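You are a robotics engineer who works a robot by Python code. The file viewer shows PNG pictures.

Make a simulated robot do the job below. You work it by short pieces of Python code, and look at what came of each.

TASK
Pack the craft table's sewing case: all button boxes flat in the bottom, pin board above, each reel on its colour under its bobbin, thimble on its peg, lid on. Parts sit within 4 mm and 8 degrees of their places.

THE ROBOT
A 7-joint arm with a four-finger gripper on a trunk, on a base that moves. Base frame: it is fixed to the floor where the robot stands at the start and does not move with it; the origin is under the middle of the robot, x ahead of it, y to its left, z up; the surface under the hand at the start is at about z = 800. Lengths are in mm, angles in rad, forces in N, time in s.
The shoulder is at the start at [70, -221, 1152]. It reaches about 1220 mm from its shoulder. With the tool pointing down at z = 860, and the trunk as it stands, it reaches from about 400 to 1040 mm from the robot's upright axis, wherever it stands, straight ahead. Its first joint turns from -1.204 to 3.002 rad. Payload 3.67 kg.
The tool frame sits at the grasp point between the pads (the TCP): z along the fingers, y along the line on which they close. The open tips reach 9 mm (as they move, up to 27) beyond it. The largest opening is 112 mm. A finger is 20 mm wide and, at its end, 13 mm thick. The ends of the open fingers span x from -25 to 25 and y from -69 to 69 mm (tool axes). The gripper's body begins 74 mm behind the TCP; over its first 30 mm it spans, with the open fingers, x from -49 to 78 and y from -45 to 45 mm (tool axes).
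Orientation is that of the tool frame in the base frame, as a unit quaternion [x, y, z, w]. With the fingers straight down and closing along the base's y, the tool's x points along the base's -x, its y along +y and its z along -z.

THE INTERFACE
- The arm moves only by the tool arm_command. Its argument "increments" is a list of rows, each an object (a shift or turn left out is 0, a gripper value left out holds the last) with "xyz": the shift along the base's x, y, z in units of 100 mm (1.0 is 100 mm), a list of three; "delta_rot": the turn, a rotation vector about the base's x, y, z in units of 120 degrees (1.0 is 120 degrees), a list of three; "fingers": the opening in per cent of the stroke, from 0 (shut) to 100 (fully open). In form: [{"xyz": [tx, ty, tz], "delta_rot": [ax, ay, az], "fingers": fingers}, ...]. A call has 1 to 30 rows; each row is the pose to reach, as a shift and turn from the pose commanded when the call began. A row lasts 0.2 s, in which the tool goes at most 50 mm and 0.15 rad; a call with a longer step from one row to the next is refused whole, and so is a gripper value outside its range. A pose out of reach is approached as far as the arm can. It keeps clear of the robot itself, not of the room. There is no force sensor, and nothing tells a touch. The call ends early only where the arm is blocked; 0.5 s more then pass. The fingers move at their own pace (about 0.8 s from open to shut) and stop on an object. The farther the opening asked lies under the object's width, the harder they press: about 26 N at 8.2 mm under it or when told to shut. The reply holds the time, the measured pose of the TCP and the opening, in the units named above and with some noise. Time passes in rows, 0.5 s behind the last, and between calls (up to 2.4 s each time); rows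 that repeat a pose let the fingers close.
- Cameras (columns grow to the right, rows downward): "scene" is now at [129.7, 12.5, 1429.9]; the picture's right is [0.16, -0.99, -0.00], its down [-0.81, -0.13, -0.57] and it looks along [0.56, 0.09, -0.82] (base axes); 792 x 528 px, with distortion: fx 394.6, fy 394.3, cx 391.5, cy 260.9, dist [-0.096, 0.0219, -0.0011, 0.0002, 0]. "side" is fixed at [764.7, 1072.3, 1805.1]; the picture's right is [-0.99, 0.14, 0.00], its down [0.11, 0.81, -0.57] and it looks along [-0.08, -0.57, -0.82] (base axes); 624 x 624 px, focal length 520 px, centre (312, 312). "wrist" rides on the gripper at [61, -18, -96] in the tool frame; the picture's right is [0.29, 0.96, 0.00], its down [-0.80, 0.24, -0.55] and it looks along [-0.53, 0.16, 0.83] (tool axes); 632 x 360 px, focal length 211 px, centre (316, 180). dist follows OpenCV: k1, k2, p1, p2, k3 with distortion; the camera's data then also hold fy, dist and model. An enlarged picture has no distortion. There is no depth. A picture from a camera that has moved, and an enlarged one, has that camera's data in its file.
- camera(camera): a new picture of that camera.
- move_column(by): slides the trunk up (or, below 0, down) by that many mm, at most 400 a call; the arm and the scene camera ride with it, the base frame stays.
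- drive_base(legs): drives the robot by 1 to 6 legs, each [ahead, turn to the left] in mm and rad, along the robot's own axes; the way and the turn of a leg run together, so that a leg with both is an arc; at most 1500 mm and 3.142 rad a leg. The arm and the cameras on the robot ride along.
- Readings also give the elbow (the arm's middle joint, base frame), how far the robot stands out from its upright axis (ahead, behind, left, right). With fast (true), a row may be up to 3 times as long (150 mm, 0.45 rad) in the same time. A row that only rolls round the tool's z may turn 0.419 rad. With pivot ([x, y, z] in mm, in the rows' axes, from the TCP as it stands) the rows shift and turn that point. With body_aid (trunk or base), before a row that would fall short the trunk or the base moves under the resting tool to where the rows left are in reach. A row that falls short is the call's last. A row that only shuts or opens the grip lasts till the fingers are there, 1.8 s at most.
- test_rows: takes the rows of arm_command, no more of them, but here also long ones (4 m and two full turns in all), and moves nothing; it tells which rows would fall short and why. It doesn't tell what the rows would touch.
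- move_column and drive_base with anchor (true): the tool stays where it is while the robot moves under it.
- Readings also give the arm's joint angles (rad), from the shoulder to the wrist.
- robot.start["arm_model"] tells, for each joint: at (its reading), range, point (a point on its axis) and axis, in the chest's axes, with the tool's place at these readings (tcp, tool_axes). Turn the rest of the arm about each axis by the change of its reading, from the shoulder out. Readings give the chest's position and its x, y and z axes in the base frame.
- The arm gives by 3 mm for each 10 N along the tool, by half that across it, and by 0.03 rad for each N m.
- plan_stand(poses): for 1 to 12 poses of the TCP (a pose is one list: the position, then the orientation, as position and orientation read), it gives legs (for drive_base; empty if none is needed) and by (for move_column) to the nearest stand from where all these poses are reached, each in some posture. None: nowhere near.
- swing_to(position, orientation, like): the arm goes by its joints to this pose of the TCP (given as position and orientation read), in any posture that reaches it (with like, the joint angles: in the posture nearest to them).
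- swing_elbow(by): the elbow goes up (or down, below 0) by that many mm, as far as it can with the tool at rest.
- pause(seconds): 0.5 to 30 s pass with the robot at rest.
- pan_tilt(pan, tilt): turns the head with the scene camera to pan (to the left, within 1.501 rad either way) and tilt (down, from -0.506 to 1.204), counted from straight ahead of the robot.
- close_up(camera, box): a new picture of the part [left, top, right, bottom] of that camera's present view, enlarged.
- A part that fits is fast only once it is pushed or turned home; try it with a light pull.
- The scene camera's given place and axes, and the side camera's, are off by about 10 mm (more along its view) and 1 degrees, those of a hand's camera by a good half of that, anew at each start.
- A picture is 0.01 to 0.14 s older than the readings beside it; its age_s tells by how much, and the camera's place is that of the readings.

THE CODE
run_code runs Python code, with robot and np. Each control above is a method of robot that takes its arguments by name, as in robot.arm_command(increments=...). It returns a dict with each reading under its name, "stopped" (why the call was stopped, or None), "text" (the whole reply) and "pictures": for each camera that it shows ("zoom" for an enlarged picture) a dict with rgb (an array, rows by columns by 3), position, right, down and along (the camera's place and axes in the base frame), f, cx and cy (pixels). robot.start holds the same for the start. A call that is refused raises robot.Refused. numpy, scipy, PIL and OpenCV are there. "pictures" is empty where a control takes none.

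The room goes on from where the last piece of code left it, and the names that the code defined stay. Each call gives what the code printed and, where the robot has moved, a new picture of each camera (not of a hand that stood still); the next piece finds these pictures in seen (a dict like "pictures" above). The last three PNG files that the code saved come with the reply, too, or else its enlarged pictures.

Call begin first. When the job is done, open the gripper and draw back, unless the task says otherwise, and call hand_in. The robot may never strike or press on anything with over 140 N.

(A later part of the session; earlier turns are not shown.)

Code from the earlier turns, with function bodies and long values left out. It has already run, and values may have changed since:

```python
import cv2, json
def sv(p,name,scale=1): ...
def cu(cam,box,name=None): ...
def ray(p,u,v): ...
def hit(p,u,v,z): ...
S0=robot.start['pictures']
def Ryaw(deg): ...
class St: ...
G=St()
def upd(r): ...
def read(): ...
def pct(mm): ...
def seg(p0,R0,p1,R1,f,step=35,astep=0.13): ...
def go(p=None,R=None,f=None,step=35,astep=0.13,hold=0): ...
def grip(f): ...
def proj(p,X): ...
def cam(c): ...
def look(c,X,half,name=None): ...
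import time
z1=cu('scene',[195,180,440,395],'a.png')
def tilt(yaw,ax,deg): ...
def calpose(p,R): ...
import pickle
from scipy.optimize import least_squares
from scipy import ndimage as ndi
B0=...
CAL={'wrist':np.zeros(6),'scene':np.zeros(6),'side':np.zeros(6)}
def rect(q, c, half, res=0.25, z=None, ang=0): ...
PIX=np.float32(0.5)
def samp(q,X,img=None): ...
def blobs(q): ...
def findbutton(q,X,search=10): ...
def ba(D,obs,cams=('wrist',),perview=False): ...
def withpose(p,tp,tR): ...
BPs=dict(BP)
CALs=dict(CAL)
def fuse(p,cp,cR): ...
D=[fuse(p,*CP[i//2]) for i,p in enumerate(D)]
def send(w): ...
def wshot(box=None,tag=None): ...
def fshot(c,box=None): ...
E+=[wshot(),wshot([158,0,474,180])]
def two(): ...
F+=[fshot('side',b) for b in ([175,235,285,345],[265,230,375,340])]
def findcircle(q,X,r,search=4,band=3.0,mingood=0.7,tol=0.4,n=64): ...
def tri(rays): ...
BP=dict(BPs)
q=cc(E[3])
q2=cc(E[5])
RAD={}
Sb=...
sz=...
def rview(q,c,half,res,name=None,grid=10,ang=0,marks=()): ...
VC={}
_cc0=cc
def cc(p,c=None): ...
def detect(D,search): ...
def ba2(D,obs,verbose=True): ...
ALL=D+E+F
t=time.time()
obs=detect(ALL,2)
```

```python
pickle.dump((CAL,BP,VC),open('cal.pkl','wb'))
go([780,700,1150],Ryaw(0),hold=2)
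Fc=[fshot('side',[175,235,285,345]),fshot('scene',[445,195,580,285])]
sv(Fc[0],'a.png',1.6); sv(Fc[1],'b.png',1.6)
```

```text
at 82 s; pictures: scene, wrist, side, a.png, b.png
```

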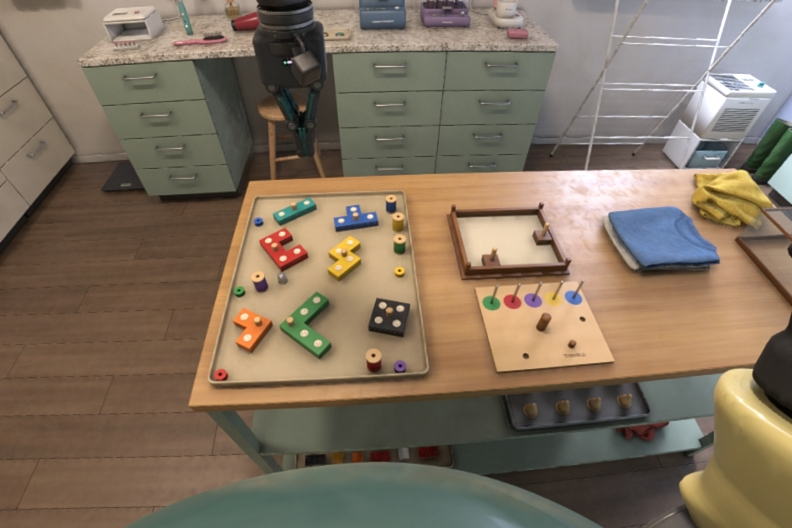

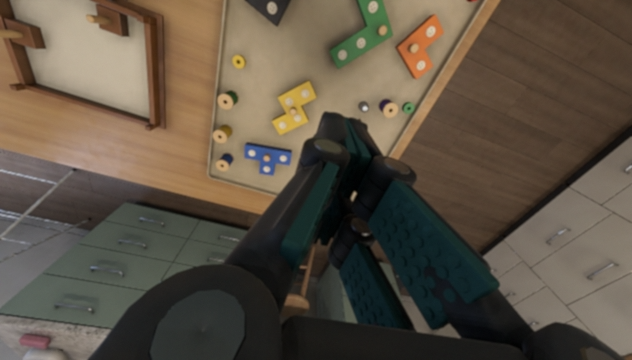

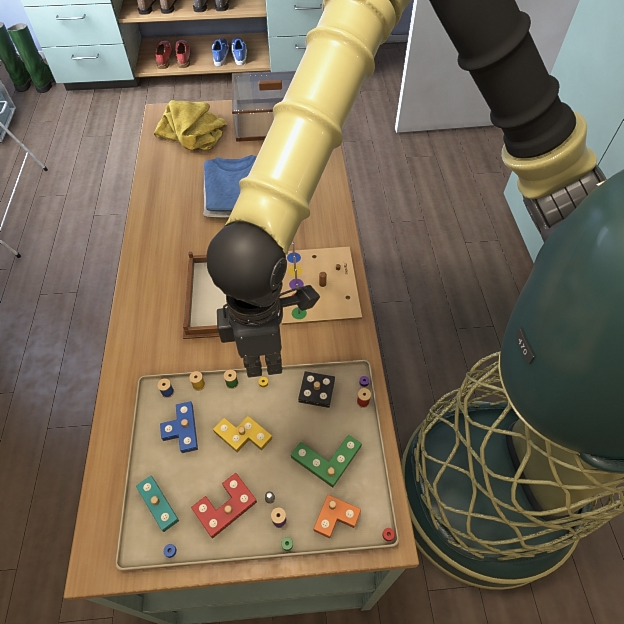

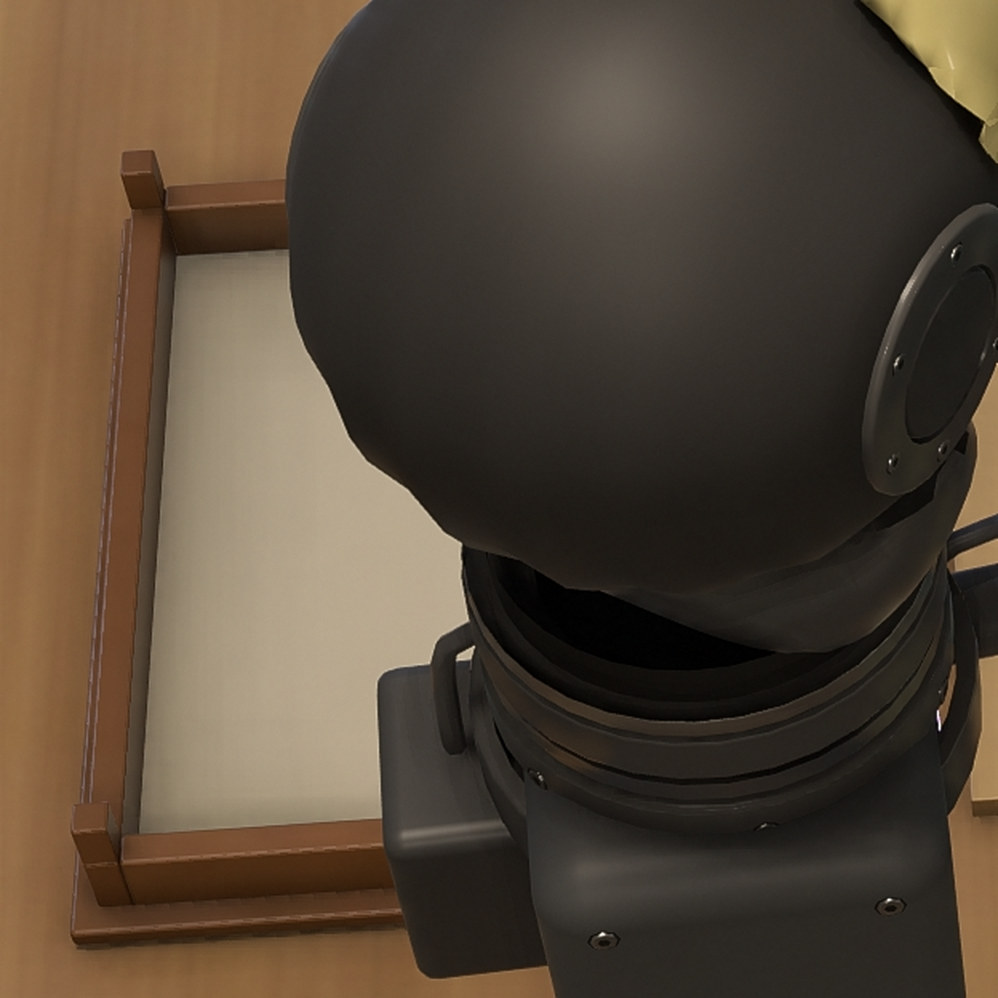

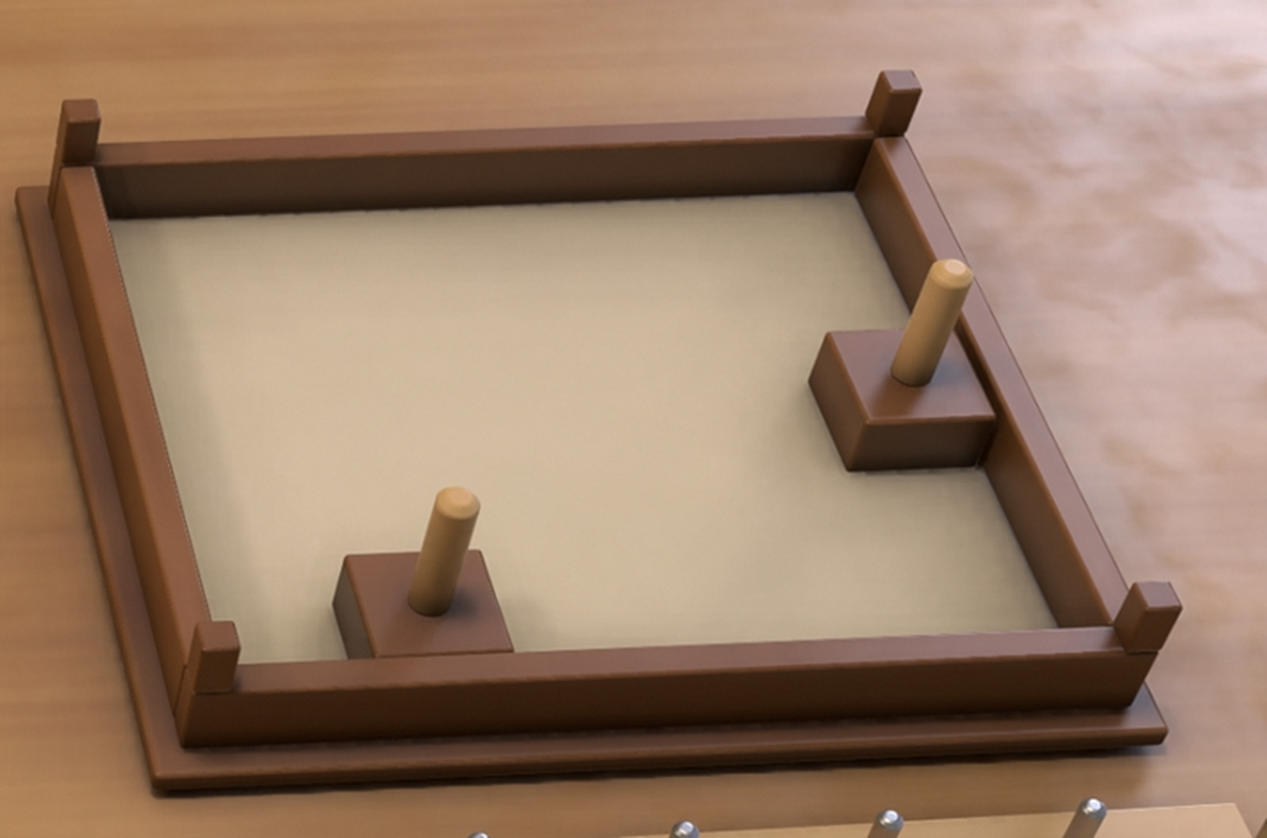

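```python
go([650,100,1100],Ryaw(0),hold=2)
Fc[0]=fshot('side',[175,235,285,345])
Fb=fshot('side',[265,230,375,340])
sv(Fc[0],'a.png',1.6); sv(Fb,'b.png',1.6)
```

```text
at 86 s; pictures: scene, wrist, side, a.png, b.png
```

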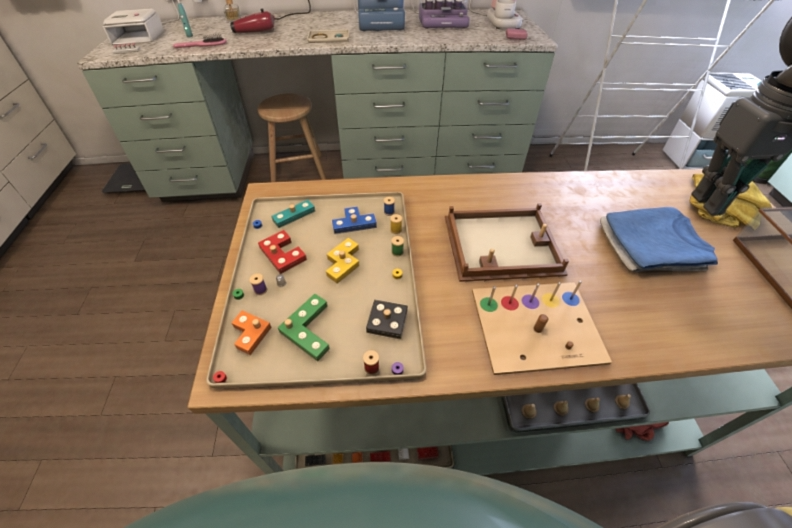

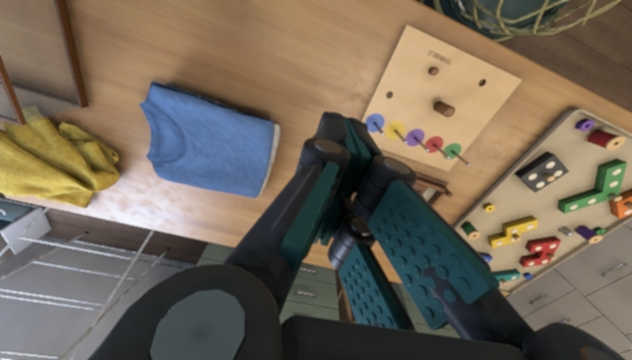

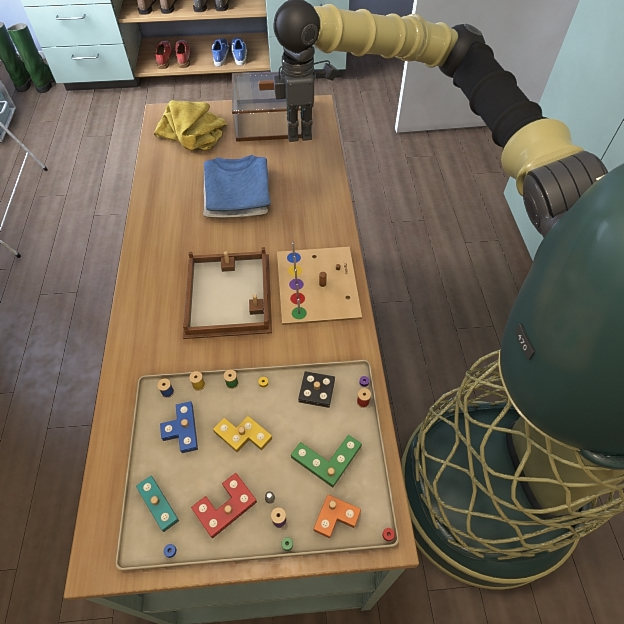

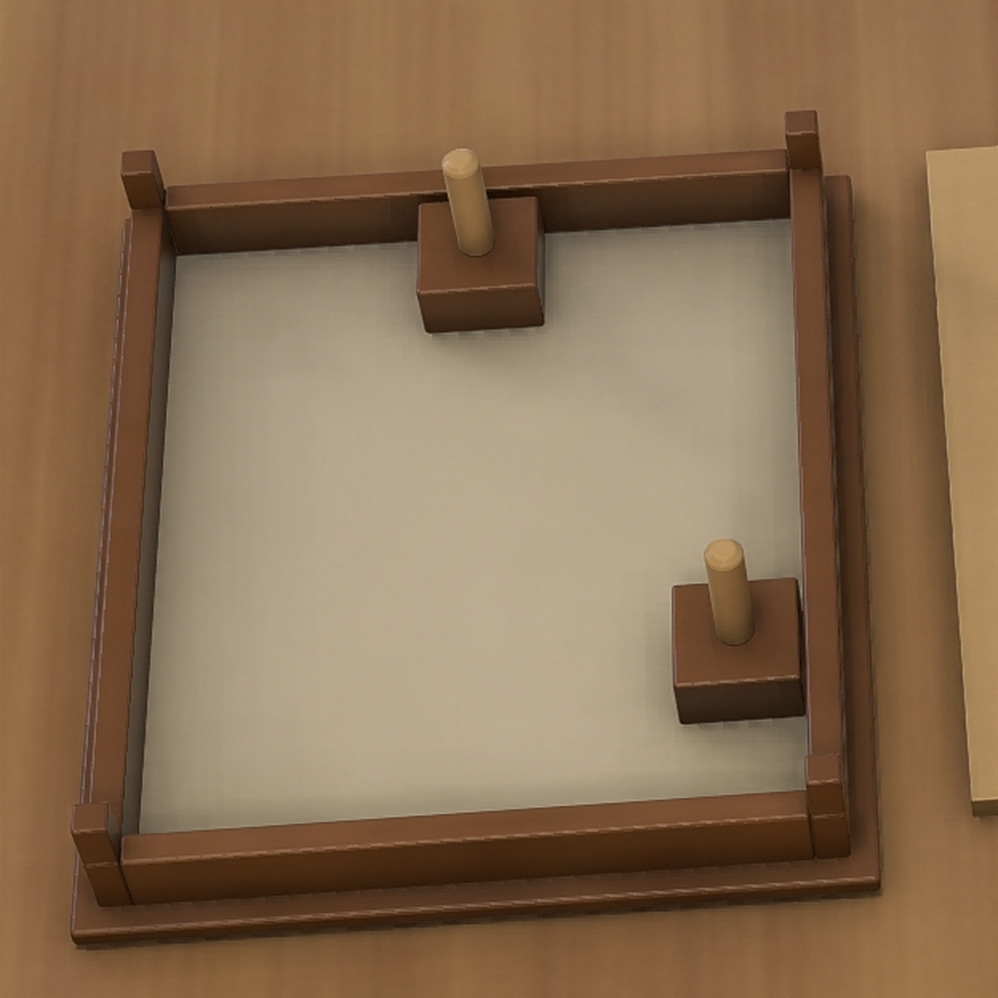

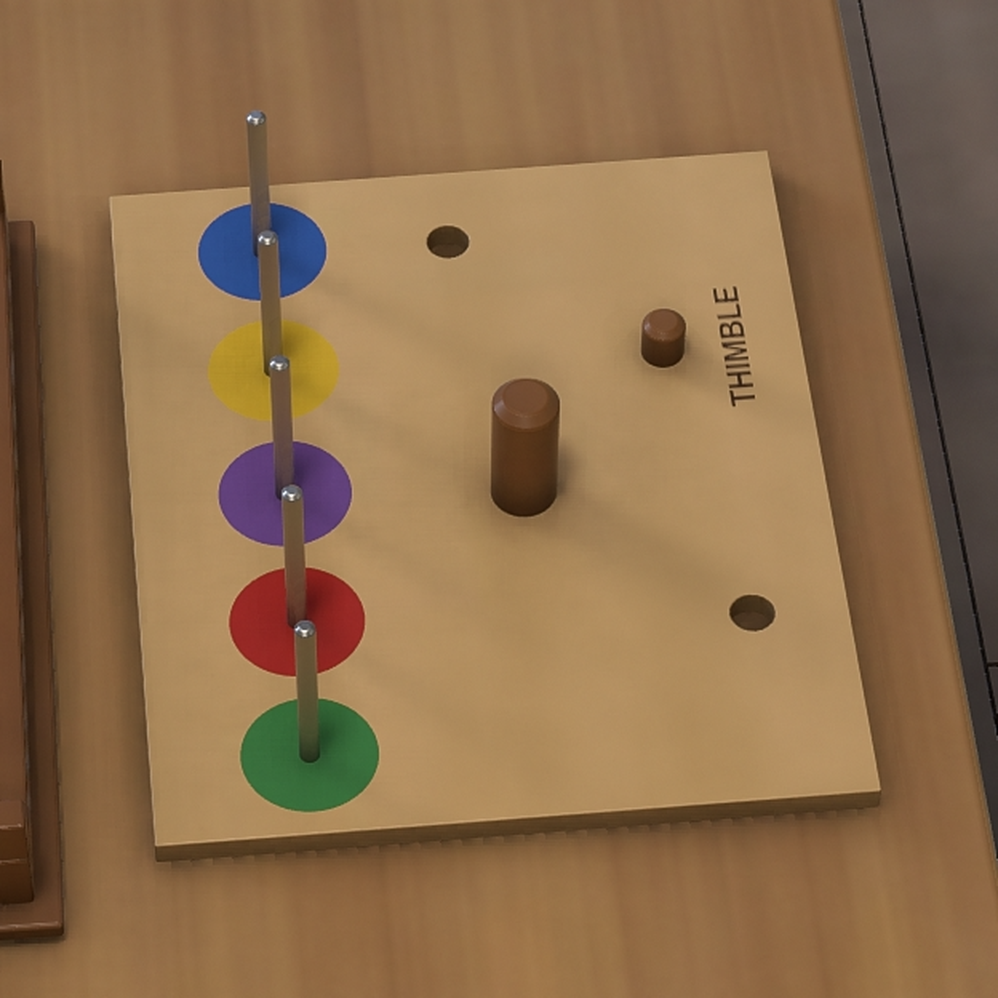

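```python
print(G.r['text'])
qa,qb=cc(Fc[0]),cc(Fc[1])
pts={'floor far-right':((177,255),(855,191)),
'blkR top far-left':((417,291),(829,331)),'blkR top near-left':((536,284),(867,419)),'blkR top near-right':((538,197),(996,414)),
'blkR bot near-left':((544,325),(848,470)),'blkR bot far-left':((426,332),(808,381)),
'blkN top far-left':((675,685),(345,555)),'blkN top far-right':((673,586),(481,550)),
'pegR top':((460,160),(952,268)),'pegN top':((724,550),(457,496)),
'post FR':((138,161),(901,79)),'post NR':((801,122),(1159,595)),'post NL':((823,768),(218,635)),'post FL':((91,816),(81,109)),
'wall FR inner':((163,208),(876,138)),'plate NL':((880,879),(152,779)),'plate FL':((72,934),(16,188)),'plate NR':((849,177),(1167,731)),'wall outer NL bot':((850,856),(183,747))}
CPt={}
for k,(a,b) in pts.items():
    X,e=tri([ray(qa,a[0]/1.6,a[1]/1.6),ray(qb,b[0]/1.6,b[1]/1.6)]); CPt[k]=X; print(k,X,e)
qa,qb=cc(Fb),cc(F[6])
for k,(a,b) in {'handle top':((526,401),(392,218)),'thimble peg top':((664,323),(523,346)),'pin g':((304,628),(153,73)),'pin b':((256,117),(571,50)),'pin p':((279,363),(364,62)),'corner NL top':((879,791),(154,483)),'corner NL bot':((879,806),(157,491))}.items():
    X,e=tri([ray(qa,a[0]/1.6,a[1]/1.6),ray(qb,*b)]); CPt[k]=X; print(k,X,e)
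```

```text
clock: 86.3
position: [649.7, 99.0, 1101.2]
orientation: [0.002, 1.0, 0.003, -0.002]
finger_gap: 0.0
joint angles: [2.787, 1.614, 0.742, 2.042, -1.424, -1.936, 0.492]
elbow: [238.1, -77.8, 1147.4]
joints allow a turn about the tool's z of: [2.443, -3.491]
trunk travel left (down, up): [-600.0, 240.0]
robot x, y, heading: [130.4, 667.3, 0.017]
stands out: [572.0, 280.0, 300.0, 828.0]
chest position: [132.2, 661.0, 1158.0]
chest axes: [[0.9999, 0.0141, 0.0], [-0.0141, 0.9999, 0.0055], [0.0, -0.0055, 1.0]]
head pan, tilt: [-0.152, 0.848]
floor far-right [935.82 196.61 807.88] [0.3, 0.3]
blkR top far-left [868.64 234.23 824.89] [0.07, 0.07]
blkR top near-left [836.54 237.44 826.25] [0.0, 0.0]
blkR top near-right [834.32 205.98 826.19] [0.3, 0.3]
blkR bot near-left [836.56 237.   808.45] [0.07, 0.07]
blkR bot far-left [868.65 234.61 807.73] [0.2, 0.2]
blkN top far-left [808.99 374.84 825.16] [0.19, 0.19]
blkN top far-right [807.33 342.58 824.32] [0.04, 0.04]
pegR top [851.58 220.59 860.07] [0.04, 0.04]
pegN top [792.16 360.59 860.62] [0.08, 0.08]
post FR [939.71 192.76 842.7 ] [0.07, 0.07]
post NR [760.47 203.3  841.7 ] [0.05, 0.05]
post NL [773.81 417.17 842.02] [0.14, 0.14]
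post FL [952.87 406.25 842.69] [0.15, 0.15]
wall FR inner [936.1  195.89 826.24] [0.12, 0.12]
plate NL [762.93 429.5  807.05] [0.66, 0.66]
plate FL [964.75 416.38 806.78] [0.27, 0.27]
plate NR [748.91 193.66 806.37] [0.09, 0.09]
wall outer NL bot [770.01 421.24 807.98] [0.14, 0.14]
handle top [627.33 309.39 847.05] [0.37, 0.37]
thimble peg top [582.13 266.76 820.18] [0.05, 0.05]
pin g [695.29 386.17 863.01] [0.25, 0.25]
pin b [686.44 214.89 863.2 ] [0.29, 0.29]
pin p [690.88 300.16 862.55] [0.38, 0.38]
corner NL top [551.45 418.25 806.61] [0.48, 0.48]
corner NL bot [551.05 416.45 798.84] [0.67, 0.67]
at 86 s; pictures: none, as the robot has not moved
```

```python
def R2(a):
    a=np.radians(a); return np.array([[np.cos(a),-np.sin(a)],[np.sin(a),np.cos(a)]])
def W(pose,P):
    P=np.atleast_2d(np.array(P,float)).copy(); P[:,:2]=P[:,:2]@R2(pose[2]).T+pose[:2]; return P
CASE=np.array([856.7,305.3,-3.5])
def box_edges(cx,cy,hx,hy,z0,z1):
    c=[(cx-hx,cy-hy),(cx+hx,cy-hy),(cx+hx,cy+hy),(cx-hx,cy+hy)]; e=[]
    for i in range(4):
        a,b=c[i],c[(i+1)%4]; e+=[((*a,z0),(*b,z0)),((*a,z1),(*b,z1)),((*a,z0),(*a,z1))]
    return e
def case_edges():
    e=box_edges(0,0,86,103,808,826)+box_edges(0,-85,16,16,808,826)+box_edges(-68,51,16,16,808,826)
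    for sx in(-1,1):
        for sy in(-1,1): e+=box_edges(90*sx,107*sy,4,4,826,842)
    return e
def overlay(q,segs,name=None,scale=2,col=(255,0,255),im=None):
    if im is None: im=cv2.resize(q['rgb'],None,fx=scale,fy=scale,interpolation=cv2.INTER_CUBIC)
    for a,b in segs:
        if min((np.array(a)-q['position'])@q['along'],(np.array(b)-q['position'])@q['along'])<5: continue
        uv=(proj(q,[a,b])*scale-0.5)*16
        if np.abs(uv).max()>1e6: continue
        cv2.line(im,tuple(uv[0].astype(int)),tuple(uv[1].astype(int)),col,1,cv2.LINE_AA,4)
    if name: sv(im,name)
    return im
def wsegs(pose,e): return [tuple(W(pose,[a,b])) for a,b in e]
overlay(cc(Fc[0]),wsegs(CASE,case_edges()),'a.png',1.6)
overlay(cc(F[5]),wsegs(CASE,case_edges()),'b.png',1.6)
overlay(cc(E[13]),wsegs(CASE,case_edges()),'c.png',2)
# piece models: cell centres relative to the knob, and which button sits where
PM={'teal':dict(cells=[(-34,0),(0,0),(34,0)],b={'te1':(-34,0),'te2':(34,0)}),
'blue':dict(cells=[(0,34),(0,0),(0,-34),(34,0)],b={'bl1':(0,34),'bl3':(0,-34),'bl2':(34,0)}),
'red':dict(cells=[(34,0),(34,-34),(-34,-34),(-34,0),(0,0)],b={'re1':(34,0),'re2':(34,-34),'re3':(-34,-34),'re4':(-34,0)}),
'yellow':dict(cells=[(17,-34),(17,0),(-17,0),(-17,34)],b={'ye1':(17,-34),'ye2':(17,0),'ye3':(-17,0),'ye4':(-17,34)}),
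'orange':dict(cells=[(0,34),(0,0),(-34,0)],b={'or1':(0,34),'or2':(-34,0)}),
'green':dict(cells=[(68,0),(34,0),(0,0),(0,-34),(0,-68)],b={'gr1':(68,0),'gr2':(34,0),'gr3':(0,-34),'gr4':(0,-68)}),
'black':dict(cells=[(17,17),(17,-17),(-17,-17),(-17,17)],b={'bk1':(17,17),'bk2':(17,-17),'bk3':(-17,-17),'bk4':(-17,17)})}
def fit2(A,B):
    A=np.array(A,float);B=np.array(B,float); a=A-A.mean(0); b=B-B.mean(0)
    ang=np.degrees(np.arctan2(np.sum(a[:,0]*b[:,1]-a[:,1]*b[:,0]),np.sum(a*b)))
    t=B.mean(0)-R2(ang)@A.mean(0); return np.r_[t,ang],np.abs(A@R2(ang).T+t-B).max()
PP={}
for n,m in PM.items():
    PP[n],e=fit2(list(m['b'].values()),[BP[k][:2] for k in m['b']]); print(n,PP[n],round(e,2))
free=set((x,y) for x in range(-68,69,34) for y in range(-85,86,34))-{(0,-85),(-68,51)}
pl={}
for n,m in PM.items():
    L={}
    for rot in (0,90,180,270):
        C=np.round(np.array(m['cells'])@R2(rot).T).astype(int)
        for c in free:
            t=np.array(c)-C[0]; s_=frozenset(map(tuple,(C+t).tolist()))
            if s_<=free: L.setdefault(s_,(int(t[0]),int(t[1]),rot))
    pl[n]=L
sols=[]
def solve(fr,left,cur):
    if not left: sols.append(dict(cur)); return
    c=min(fr)
    for n in left:
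        for s_,t in pl[n].items():
            if c in s_ and s_<=fr: solve(fr-s_,left-{n},cur+[(n,(t,s_))])
solve(frozenset(free),frozenset(PM),[])
print(len(sols))
for s_ in sols:
    for x in range(68,-69,-34):
        print(' '.join(next((n[:3] for n,(t,cs) in s_.items() if (x,y) in cs),'###') for y in range(85,-86,-34)))
    print({n:v[0] for n,v in s_.items()})
```

```text
teal [1010.84  779.21  -60.04] 0.02
blue [956.25 635.45   5.37] 0.03
red [878.66 814.15  31.59] 0.03
yellow [844.86 666.84  41.82] 0.03
orange [690.35 832.6  -31.77] 0.01
green [683.23 772.66 -43.95] 0.06
black [683.1  590.13 -19.3 ] 0.02
1
blu tea tea tea bla bla
blu blu yel yel bla bla
blu yel yel gre ora ###
red red red gre ora ora
red ### red gre gre gre
{'green': (-68, -17, 0), 'red': (-34, 51, 270), 'orange': (-34, -51, 180), 'yellow': (17, 17, 0), 'blue': (34, 85, 270), 'black': (51, -68, 0), 'teal': (68, 17, 90)}
at 86 s; pictures: a.png, b.png, c.png
```

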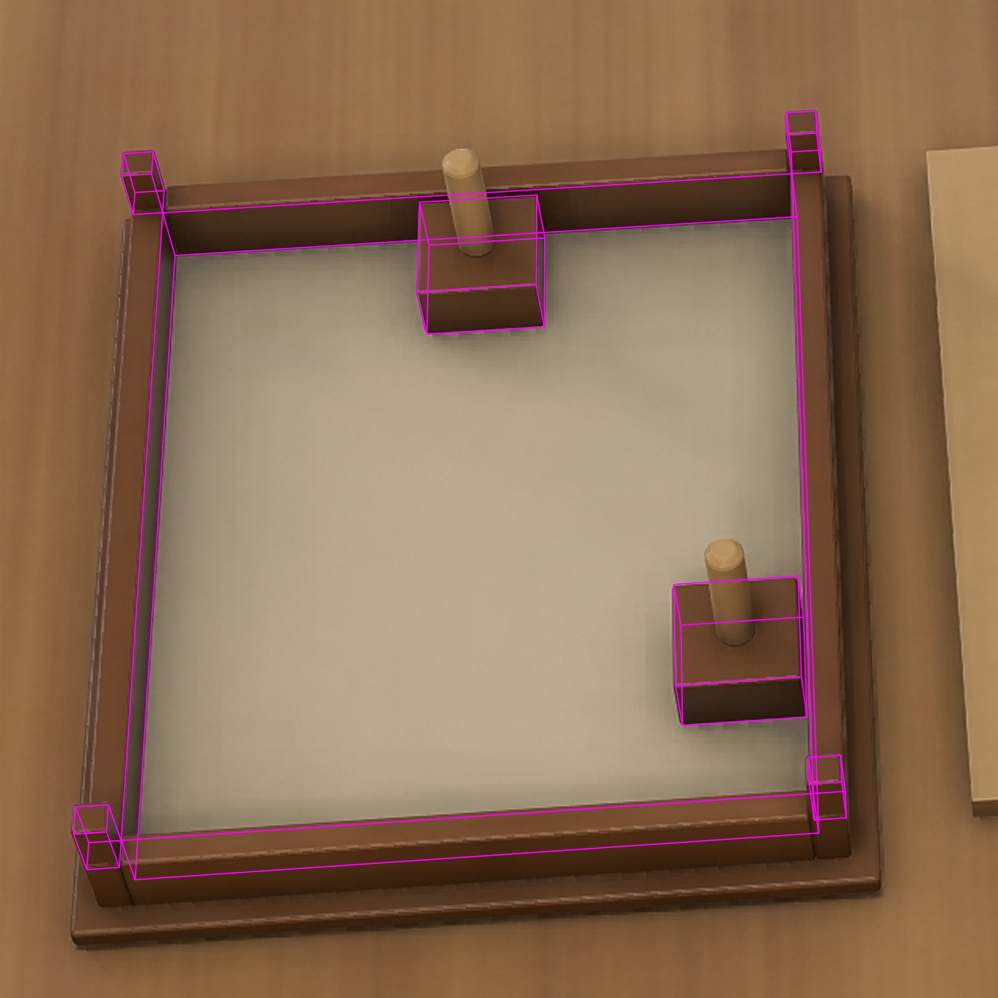

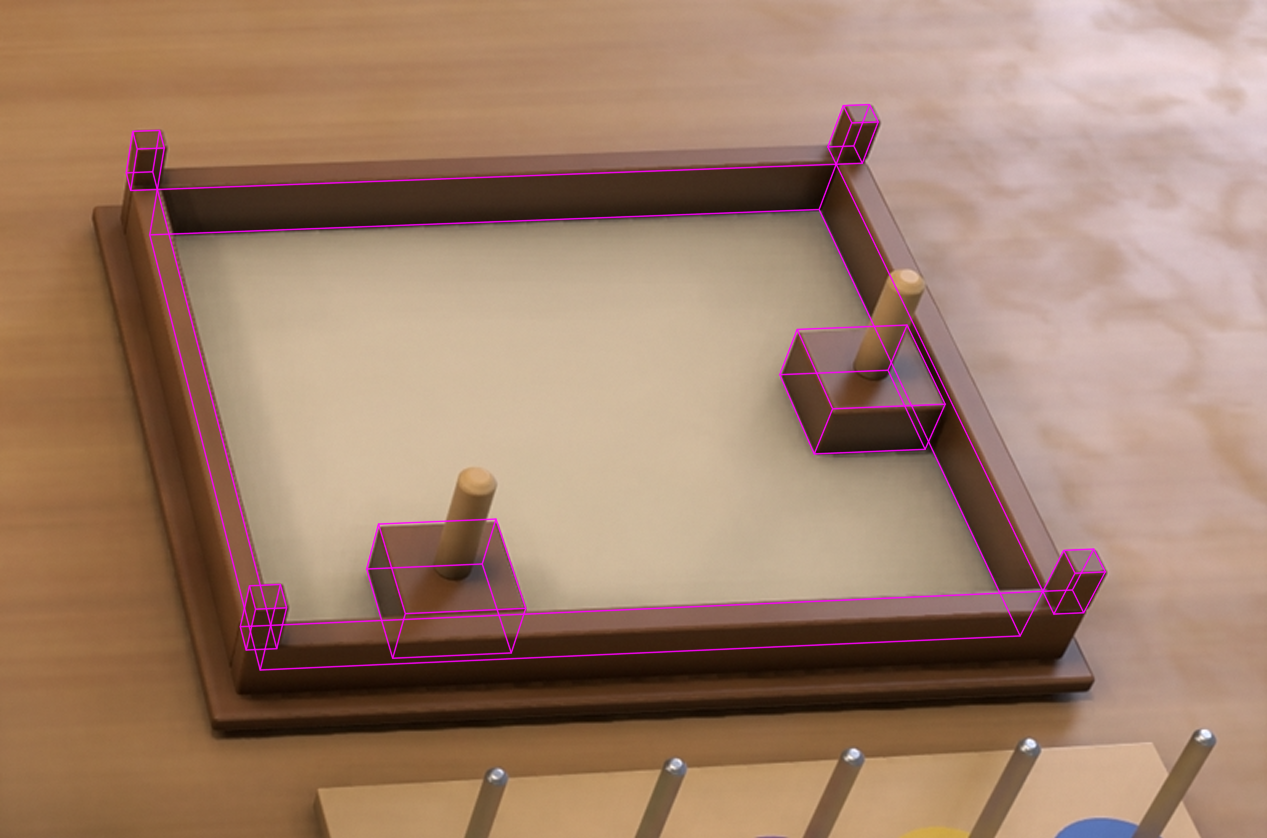

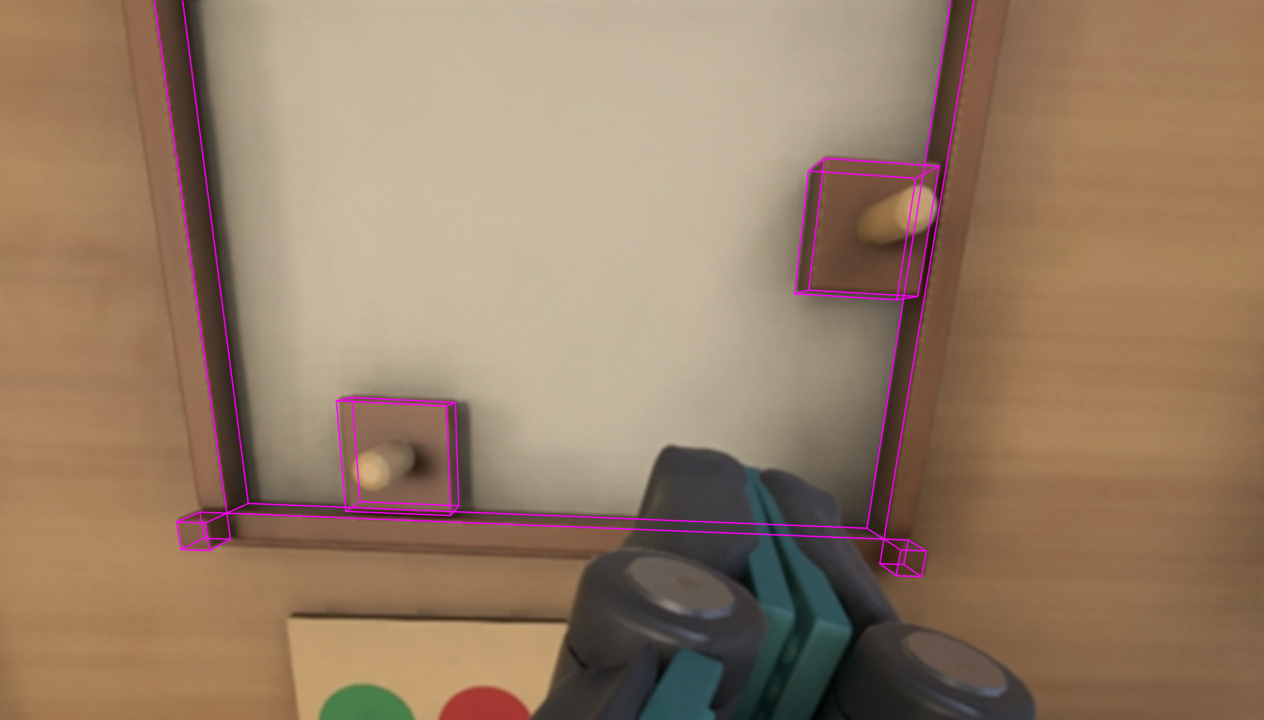

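```python
def edgepts(q,a,b,nrm,n=12,srch=2.5,minc=25,m=0.12):
    # find edge along 3D segment a-b, searching along nrm; returns (t,uv,offset)
    a,b,nrm=map(lambda x:np.array(x,float),(a,b,nrm)); ts=np.linspace(m,1-m,n); ss=np.arange(-srch,srch+.01,0.1)
    P0=a+np.outer(ts,b-a)
    if ((P0-q['position'])@q['along']).min()<20: return []
    dv=(b-a)/np.linalg.norm(b-a)
    v=np.mean([samp(q,P0[:,None]+ss[None,:,None]*nrm+dv*k) for k in(-1,-.5,0,.5,1)],0); out=[]
    for i in range(n):
        if np.isnan(v[i]).any(): continue
        g=np.linalg.norm(ndi.gaussian_filter1d(v[i],3,axis=0,order=1,mode='nearest'),axis=1); j=g.argmax()
        if j<3 or j>len(ss)-4 or np.linalg.norm(v[i,:5].mean(0)-v[i,-5:].mean(0))<minc: continue
        out.append((ts[i],proj(q,P0[i]+ss[j]*nrm)[0],ss[j],v[i,:5].mean(0),v[i,-5:].mean(0)))
    return out
def case_faces(x):
    hx,hy,hb,z0,z1,z2=x[3:9]; Fs=[]
    Fs+=[((hx,-hy),(hx,hy),(-1,0),z1,20),((-hx,-hy),(-hx,30),(1,0),z1,15),((-hx,hy),(hx,hy),(0,-1),z1,20),((-hx,-hy),(-20,-hy),(0,1),z1,8),((20,-hy),(hx,-hy),(0,1),z1,8)]
    for cx,cy in((0,-85),(-68,51)):
        for nx,ny in((1,0),(-1,0),(0,1),(0,-1)):
            if (cy==-85 and ny==-1) or (cx==-68 and nx==-1): continue
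            Fs.append(((cx+nx*hb-ny*hb,cy+ny*hb-nx*hb),(cx+nx*hb+ny*hb,cy+ny*hb+nx*hb),(nx,ny),z2,5))
    return Fs
def fitcase(views,x0,free):
    x0=np.array(x0,float)
    for it in range(2):
        O=[]
        for vi,q in enumerate(views):
            for fi,(a,b,nn,zt,n) in enumerate(case_faces(x0)):
                A,B=W(x0,[(*a,0),(*b,0)]); N=np.r_[R2(x0[2])@nn,0]
                top=(q['position']-A)@N<0; z=zt if top else x0[6]; A[2]=B[2]=z
                for t,uv,s_,c0,c1 in edgepts(q,A,B,N,n):
                    if c0[0]>1.3*c0[2] and c1[0]<1.4*c1[2] and c1.mean()>c0.mean()+15: O.append((vi,fi,top,ray(q,*uv)))
        def f(y):
            x=x0.copy(); x[free]=y; Fs=case_faces(x); e=[]
            for vi,fi,top,(o,d) in O:
                a,b,nn,zt,n=Fs[fi]; z=zt if top else x[6]; X=o+d*(z-o[2])/d[2]
                e.append((R2(-x[2])@(X[:2]-x[:2])-a)@nn)
            return np.array(e)
        s=least_squares(f,x0[free],loss='cauchy',f_scale=0.3); x0[free]=s.x
    return x0,len(O),np.median(np.abs(s.fun)),[(vi,int(sum(o[0]==vi for o in O)),round(float(np.median(np.abs([e for e,o in zip(s.fun,O) if o[0]==vi]))),2)) for vi in set(o[0] for o in O)]
CX,*rest=fitcase([cc(p) for p in E+[Fc[0],F[5]]],[*CASE,86,103,16,808,826,826],list(range(9))); print(CX,rest)
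tiles=[]
for n in ('black','green','yellow'):
    tiles.append(rview(cc(F[7] if n!='yellow' else F[8]),[*PP[n][:2],823.15],50,0.2,ang=PP[n][2]))
t2=[]
for n in ('black','green','yellow'):
    t2.append(rview(cc(F[1] if n!='yellow' else F[0]),[*PP[n][:2],823.15],50,0.2,ang=PP[n][2]))
sv(np.vstack([np.hstack(tiles),np.hstack(t2)]),'a.png')
```

```text
[857.   304.58  -3.58  85.58 102.39  16.2  807.64 825.73 824.32] [1229, np.float64(0.20709229679484054), [(0, 60, 0.19), (1, 49, 0.18), (2, 29, 0.21), (3, 12, 0.14), (4, 41, 0.3), (5, 20, 0.06), (6, 62, 0.33), (7, 55, 0.62), (8, 58, 0.23), (9, 45, 0.21), (10, 41, 0.18), (11, 37, 0.08), (12, 57, 0.27), (13, 57, 0.27), (16, 46, 0.3), (17, 32, 0.24), (18, 50, 0.21), (19, 21, 0.08), (20, 95, 0.24), (21, 37, 0.14), (22, 96, 0.5), (23, 52, 0.12), (24, 96, 0.18), (25, 81, 0.12)]]
at 86 s; pictures: a.png
```

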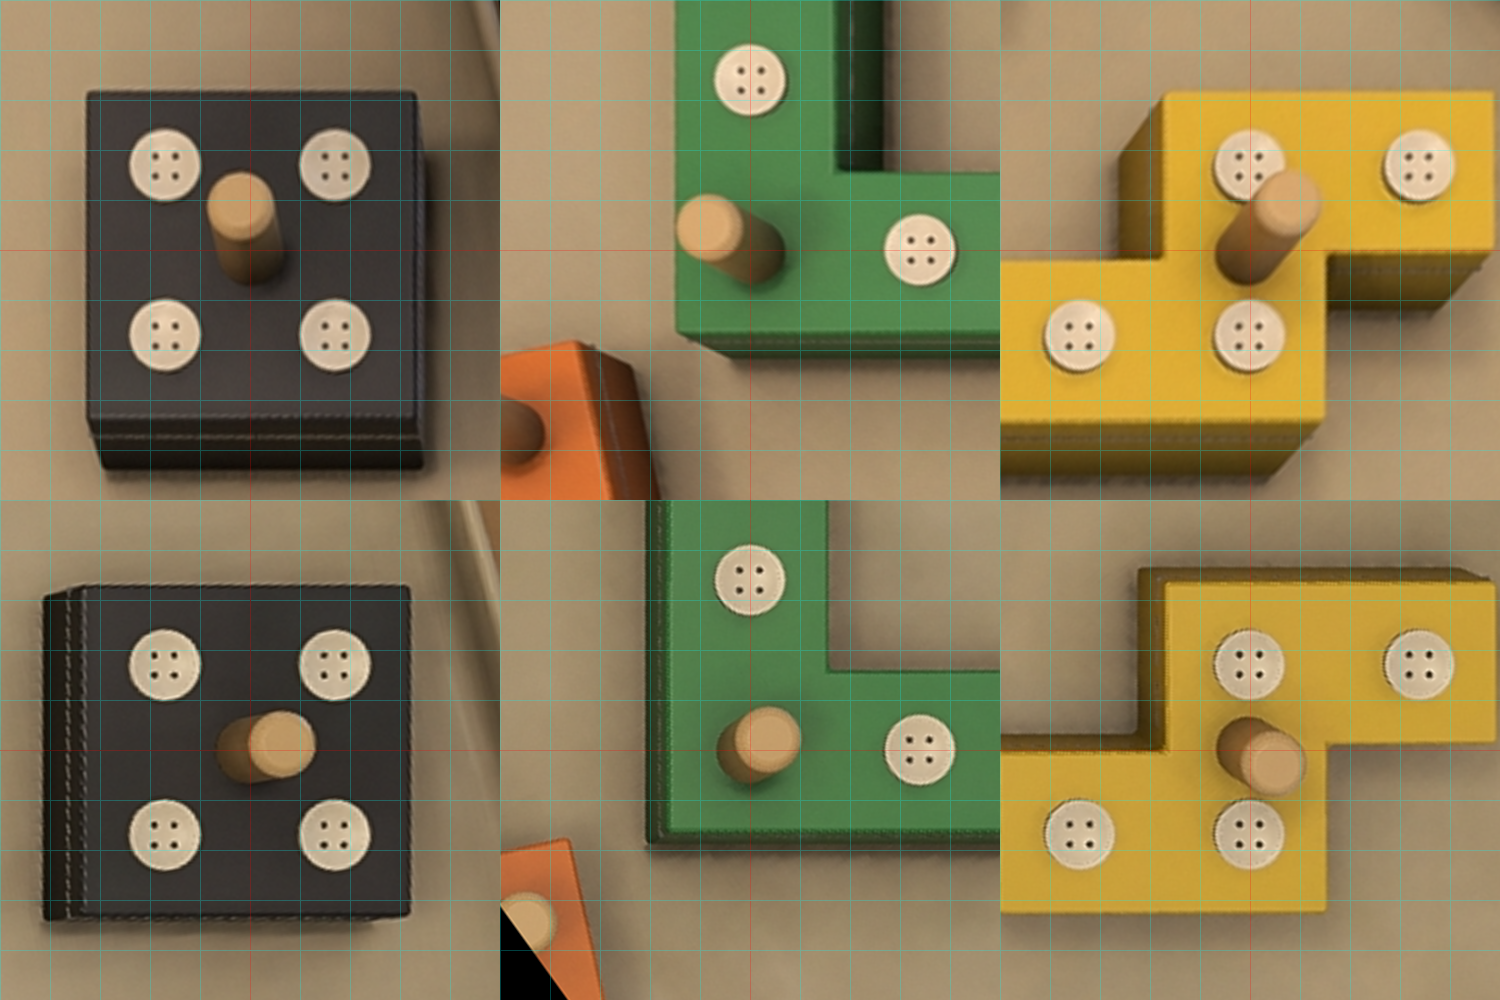

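```python
def mvcircle(views,X,r,search=3,band=2.5,its=3,mingood=0.6):
    X=np.array(X,float)
    for it in range(its):
        rays=[];rs=[]
        for q in views:
            if (X-q['position'])@q['along']<20: continue
            f=findcircle(q,X,r,search if it==0 else 1,band,mingood=mingood)
            if f is not None:
                d=f[0]-q['position']; rays.append((q['position'],d/np.linalg.norm(d))); rs.append(f[1])
        if len(rays)<2: return X,None,len(rays),None
        X,e=tri(rays)
        keep=[rr for rr,ee in zip(rays,e) if ee<max(0.4,3*np.median(e))]
        if len(keep)>=2: X,e=tri(keep)
    return X,round(float(np.median(rs)),2),len(rays),round(float(np.median(e)),2)
QA=[cc(p) for p in D+E+F]
for n in PP: print(n,PP[n],mvcircle(QA,[*PP[n][:2],836],6.3))
qz=cc(z1); qs=cc(sz)
for k,(a,b) in {'reel blue':((576,46),(114,145)),'reel yellow':((593,91),(179,129)),'reel green':((597,143),(250,125)),'reel red':((535,419),(529,164)),'reel purple':((260,233),(350,416)),
 'bob blue':((260,99),(124,489)),'bob yellow':((596,218),(318,137)),'bob green':((213,266),(368,475)),'bob red':((163,470),(580,455)),'bob purple':((598,445),(529,136)),'thimble':((316,229),(331,375))}.items():
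    X,e=tri([ray(qz,*a),ray(qs,*b)]); CPt[k]=X
    if k[0]=='r': o=mvcircle(QA,X,14); h=mvcircle(QA,o[0],3.5,1)
    elif k[0]=='b': o=mvcircle(QA,X,11); h=mvcircle(QA,o[0],3.5,1)
    else: o=h=None
    print(k,X,e,o,h)
```

```text
teal [1010.84  779.21  -60.04] (array([1010.76,  779.15,  835.83]), 6.35, 10, 0.11)
blue [956.25 635.45   5.37] (array([956.16, 635.46, 836.04]), 6.55, 16, 0.07)
red [878.66 814.15  31.59] (array([878.66, 814.13, 835.96]), 6.41, 19, 0.09)
yellow [844.86 666.84  41.82] (array([844.63, 666.85, 835.37]), 5.78, 22, 0.29)
orange [690.35 832.6  -31.77] (array([690.46, 832.57, 835.92]), 6.25, 11, 0.09)
green [683.23 772.66 -43.95] (array([683.3 , 772.64, 835.78]), 6.41, 18, 0.08)
black [683.1  590.13 -19.3 ] (array([683.16, 590.09, 836.12]), 6.54, 13, 0.1)
reel blue [994.44 550.09 845.31] [0.87, 0.87] (array([996.49, 548.14, 841.65]), 13.45, 5, 0.29) (array([996.71, 547.9 , 841.57]), 2.82, 13, 0.11)
reel yellow [930.55 540.75 841.99] [0.31, 0.31] (array([931.15, 539.94, 841.37]), 13.43, 13, 0.12) (array([931.2 , 539.95, 841.46]), 2.83, 16, 0.11)
reel green [859.77 546.76 842.55] [0.4, 0.4] (array([860.22, 546.42, 841.27]), 13.55, 15, 0.19) (array([860.31, 546.36, 841.63]), 2.97, 18, 0.09)
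reel red [591.15 628.77 842.7 ] [0.31, 0.31] (array([590.76, 628.64, 841.46]), 13.32, 4, 0.21) (array([590.9 , 628.75, 841.62]), 2.9, 7, 0.12)
reel purple [789.75 838.98 840.63] [0.19, 0.19] (array([789.62, 839.53, 841.24]), 13.48, 13, 0.2) (array([789.59, 839.54, 841.52]), 3.16, 17, 0.09)
bob blue [986.47 864.56 815.64] [0.1, 0.1] (array([986.86, 864.68, 814.76]), 10.35, 5, 0.03) (array([986.81, 864.74, 815.25]), 2.72, 12, 0.11)
bob yellow [794.13 556.03 815.81] [0.68, 0.68] (array([793.61, 555.81, 815.02]), 10.38, 19, 0.09) (array([793.63, 555.78, 815.28]), 2.84, 21, 0.1)
bob green [780.31 882.83 814.89] [0.2, 0.2] (array([780.05, 883.18, 814.57]), 9.99, 7, 0.13) (array([780.03, 882.9 , 815.24]), 2.97, 16, 0.1)
bob red [597.67 892.97 816.14] [0.17, 0.17] (array([597.93, 893.16, 815.31]), 10.66, 7, 0.14) (array([597.56, 893.25, 815.12]), 2.54, 7, 0.08)
bob purple [579.97 584.73 814.82] [0.3, 0.3] (array([580.08, 584.76, 815.24]), 10.26, 5, 0.48) (array([579.92, 584.5 , 815.24]), 2.63, 9, 0.12)
thimble [803.34 797.52 823.72] [0.18, 0.18] None None
at 86 s; pictures: none, as the robot has not moved
```

```python
OBJ={'reel blue':[996.7,547.9,841.5],'reel yellow':[931.2,539.95,841.5],'reel green':[860.3,546.4,841.5],'reel red':[590.9,628.75,841.5],'reel purple':[789.6,839.55,841.5],
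'bob blue':[986.8,864.75,815.2],'bob yellow':[793.6,555.8,815.2],'bob green':[780.0,882.9,815.2],'bob red':[597.6,893.25,815.2],'bob purple':[579.9,584.5,815.2],'thimble':[803.3,797.5,823.7]}
OBJ={k:np.array(v) for k,v in OBJ.items()}
def zoomat(c,X,half):
    p=fshot(c); u,v=proj(cc(p),X)[0]; H,W_=p['rgb'].shape[:2]
    hw=half; hh=half*H/W_
    u=np.clip(u,hw,W_-hw); v=np.clip(v,hh,H-hh)
    return fshot(c,[float(u-hw),float(v-hh),float(u+hw),float(v+hh)])
pa=zoomat('scene',[790,840,820],40); sv(pa,'a.png',1.3)
pb=zoomat('scene',[585,605,820],40); sv(pb,'b.png',1.3)
pc=zoomat('side',[790,840,820],35); sv(pc,'c.png',1.3)
print(pa['f'],pb['f'],pc['f'])
```

```text
3761.1 3772.5 4635.6
at 86 s; pictures: a.png, b.png, c.png
```

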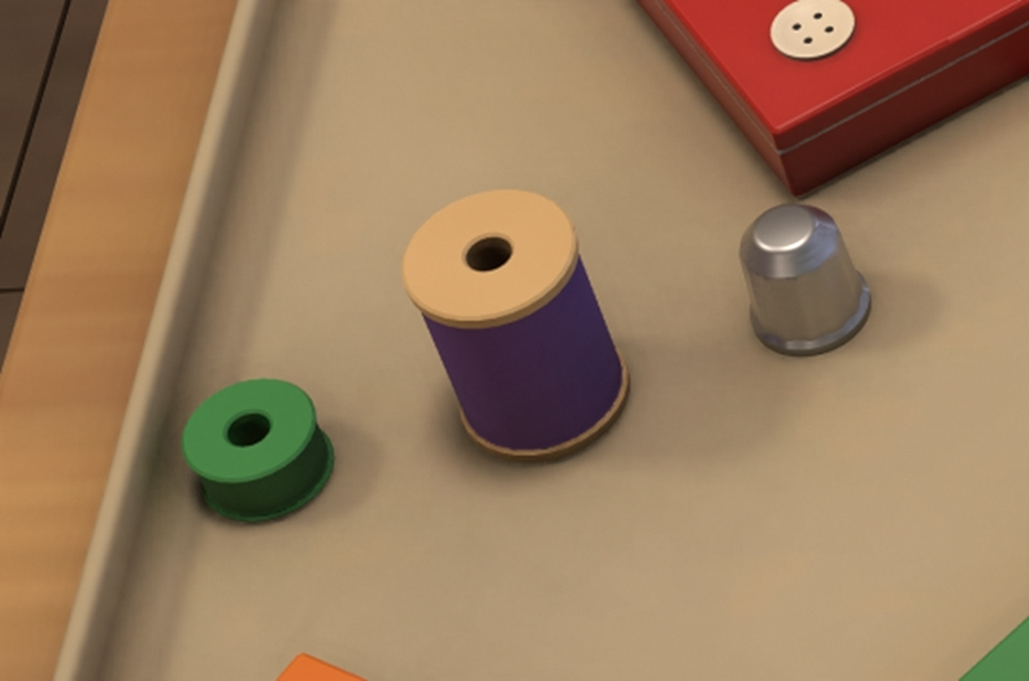

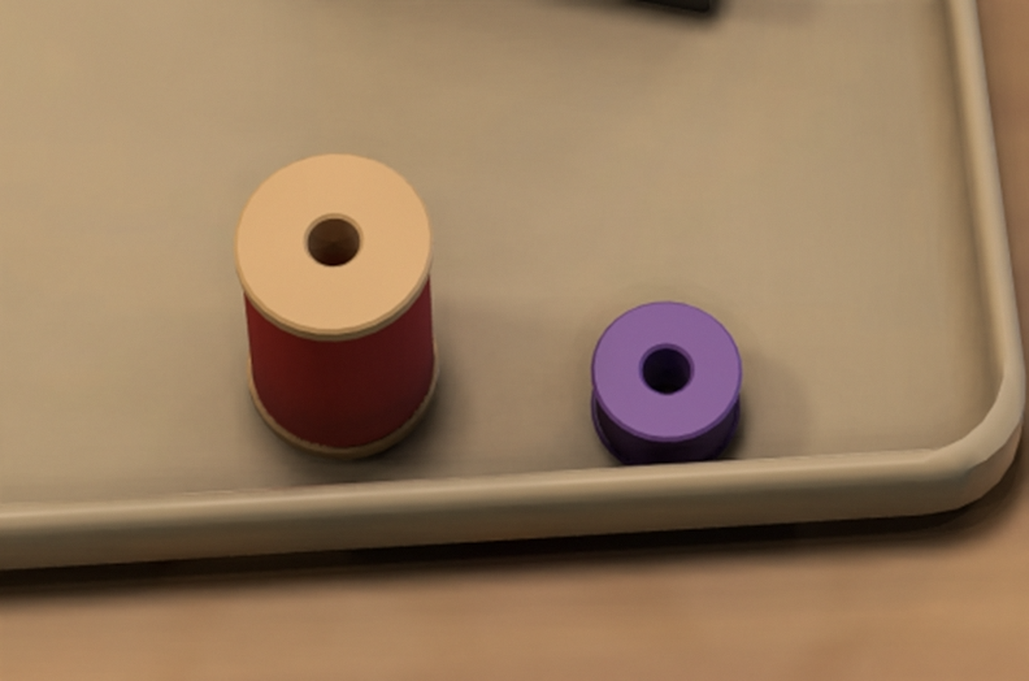

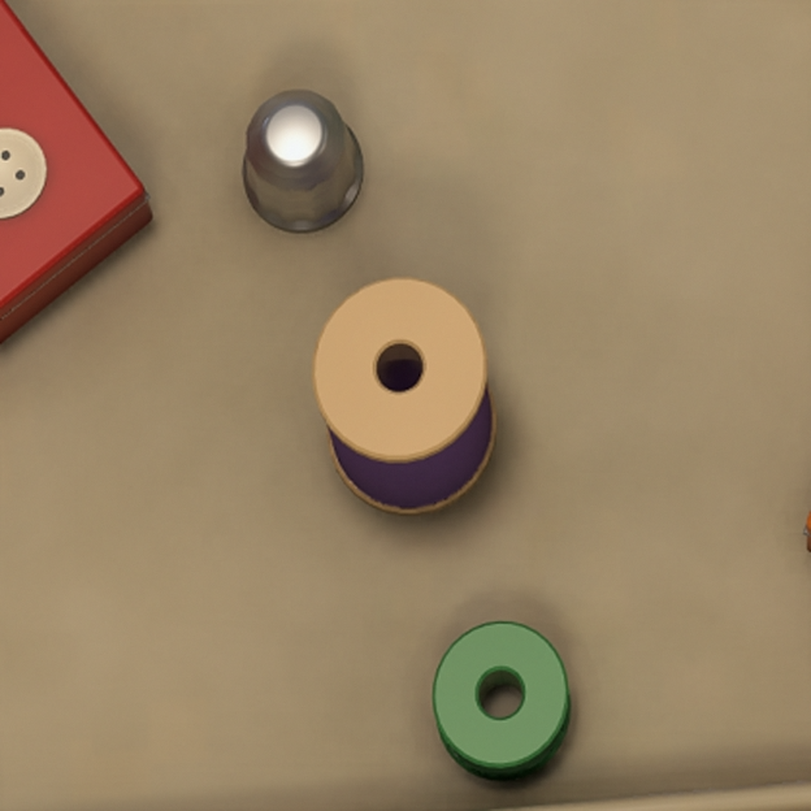

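```python
go([800,400,1100],Ryaw(0)); r=go([820,660,1100],Ryaw(0),hold=2); print(r['elbow'],r['joint angles'],r['chest position'])
def planeview(q,o,ex,ey,hx,hy,res,grid=10):
    nx=int(2*hx/res); ny=int(2*hy/res)
    A,B=np.meshgrid((np.arange(nx)-(nx-1)/2)*res,(np.arange(ny)-(ny-1)/2)*res)
    X=np.array(o)+A[...,None]*np.array(ex)+B[...,None]*np.array(ey)
    uv=proj(q,X.reshape(-1,3)).reshape(ny,nx,2).astype(np.float32)-PIX
    im=cv2.remap(q['rgb'],uv[...,0],uv[...,1],cv2.INTER_CUBIC)
    if grid:
        ov=im.copy()
        for k in range(-30,31):
            col=(255,0,0) if k==0 else (0,255,255)
            t=int(round((nx-1)/2+k*grid/res)); cv2.line(ov,(t,0),(t,ny),col,1)
            t=int(round((ny-1)/2+k*grid/res)); cv2.line(ov,(0,t),(nx,t),col,1)
        im=cv2.addWeighted(im,.7,ov,.3,0)
    return im
def gam(im,g=0.6): return (255*(im/255.)**g).astype(np.uint8)
GV=[]
for f in (0,12,25,40):
    grip(f); w=wshot(); p=zoomat('scene',G.cp,55); s_=zoomat('side',G.cp,45); GV.append((f,G.gap,w,p,s_)); print(f,G.gap,w['fp'])
ims=[gam(planeview(cc(p),w['fp']+w['fR'].apply([24,0,0]),w['fR'].apply([0,-1,0]),w['fR'].apply([0,0,1]),45,40,0.15)) for f,g,w,p,s_ in GV]
sv(np.vstack([np.hstack(ims[:2]),np.hstack(ims[2:])]),'a.png')
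f,g,w,p,s_=GV[2]
sv(gam(planeview(cc(s_),w['fp']+w['fR'].apply([0,g/2+10,0]),w['fR'].apply([1,0,0]),w['fR'].apply([0,0,1]),45,40,0.1)),'b.png')
sv(gam(wshot([263,85,421,175])['rgb']),'c.png',2)
```

```text
[594.1, 254.2, 1447.8] [2.255, 0.449, 1.031, 1.82, -1.0, -1.267, 1.131] [132.4, 666.0, 1157.0]
0 0.0 [ 820.02  661.09 1101.19]
12 13.8 [ 820.02  661.13 1101.26]
25 27.8 [ 820.1   660.73 1100.31]
40 44.7 [ 819.65  660.43 1101.62]
at 94 s; pictures: scene, wrist, side, a.png, b.png, c.png
```

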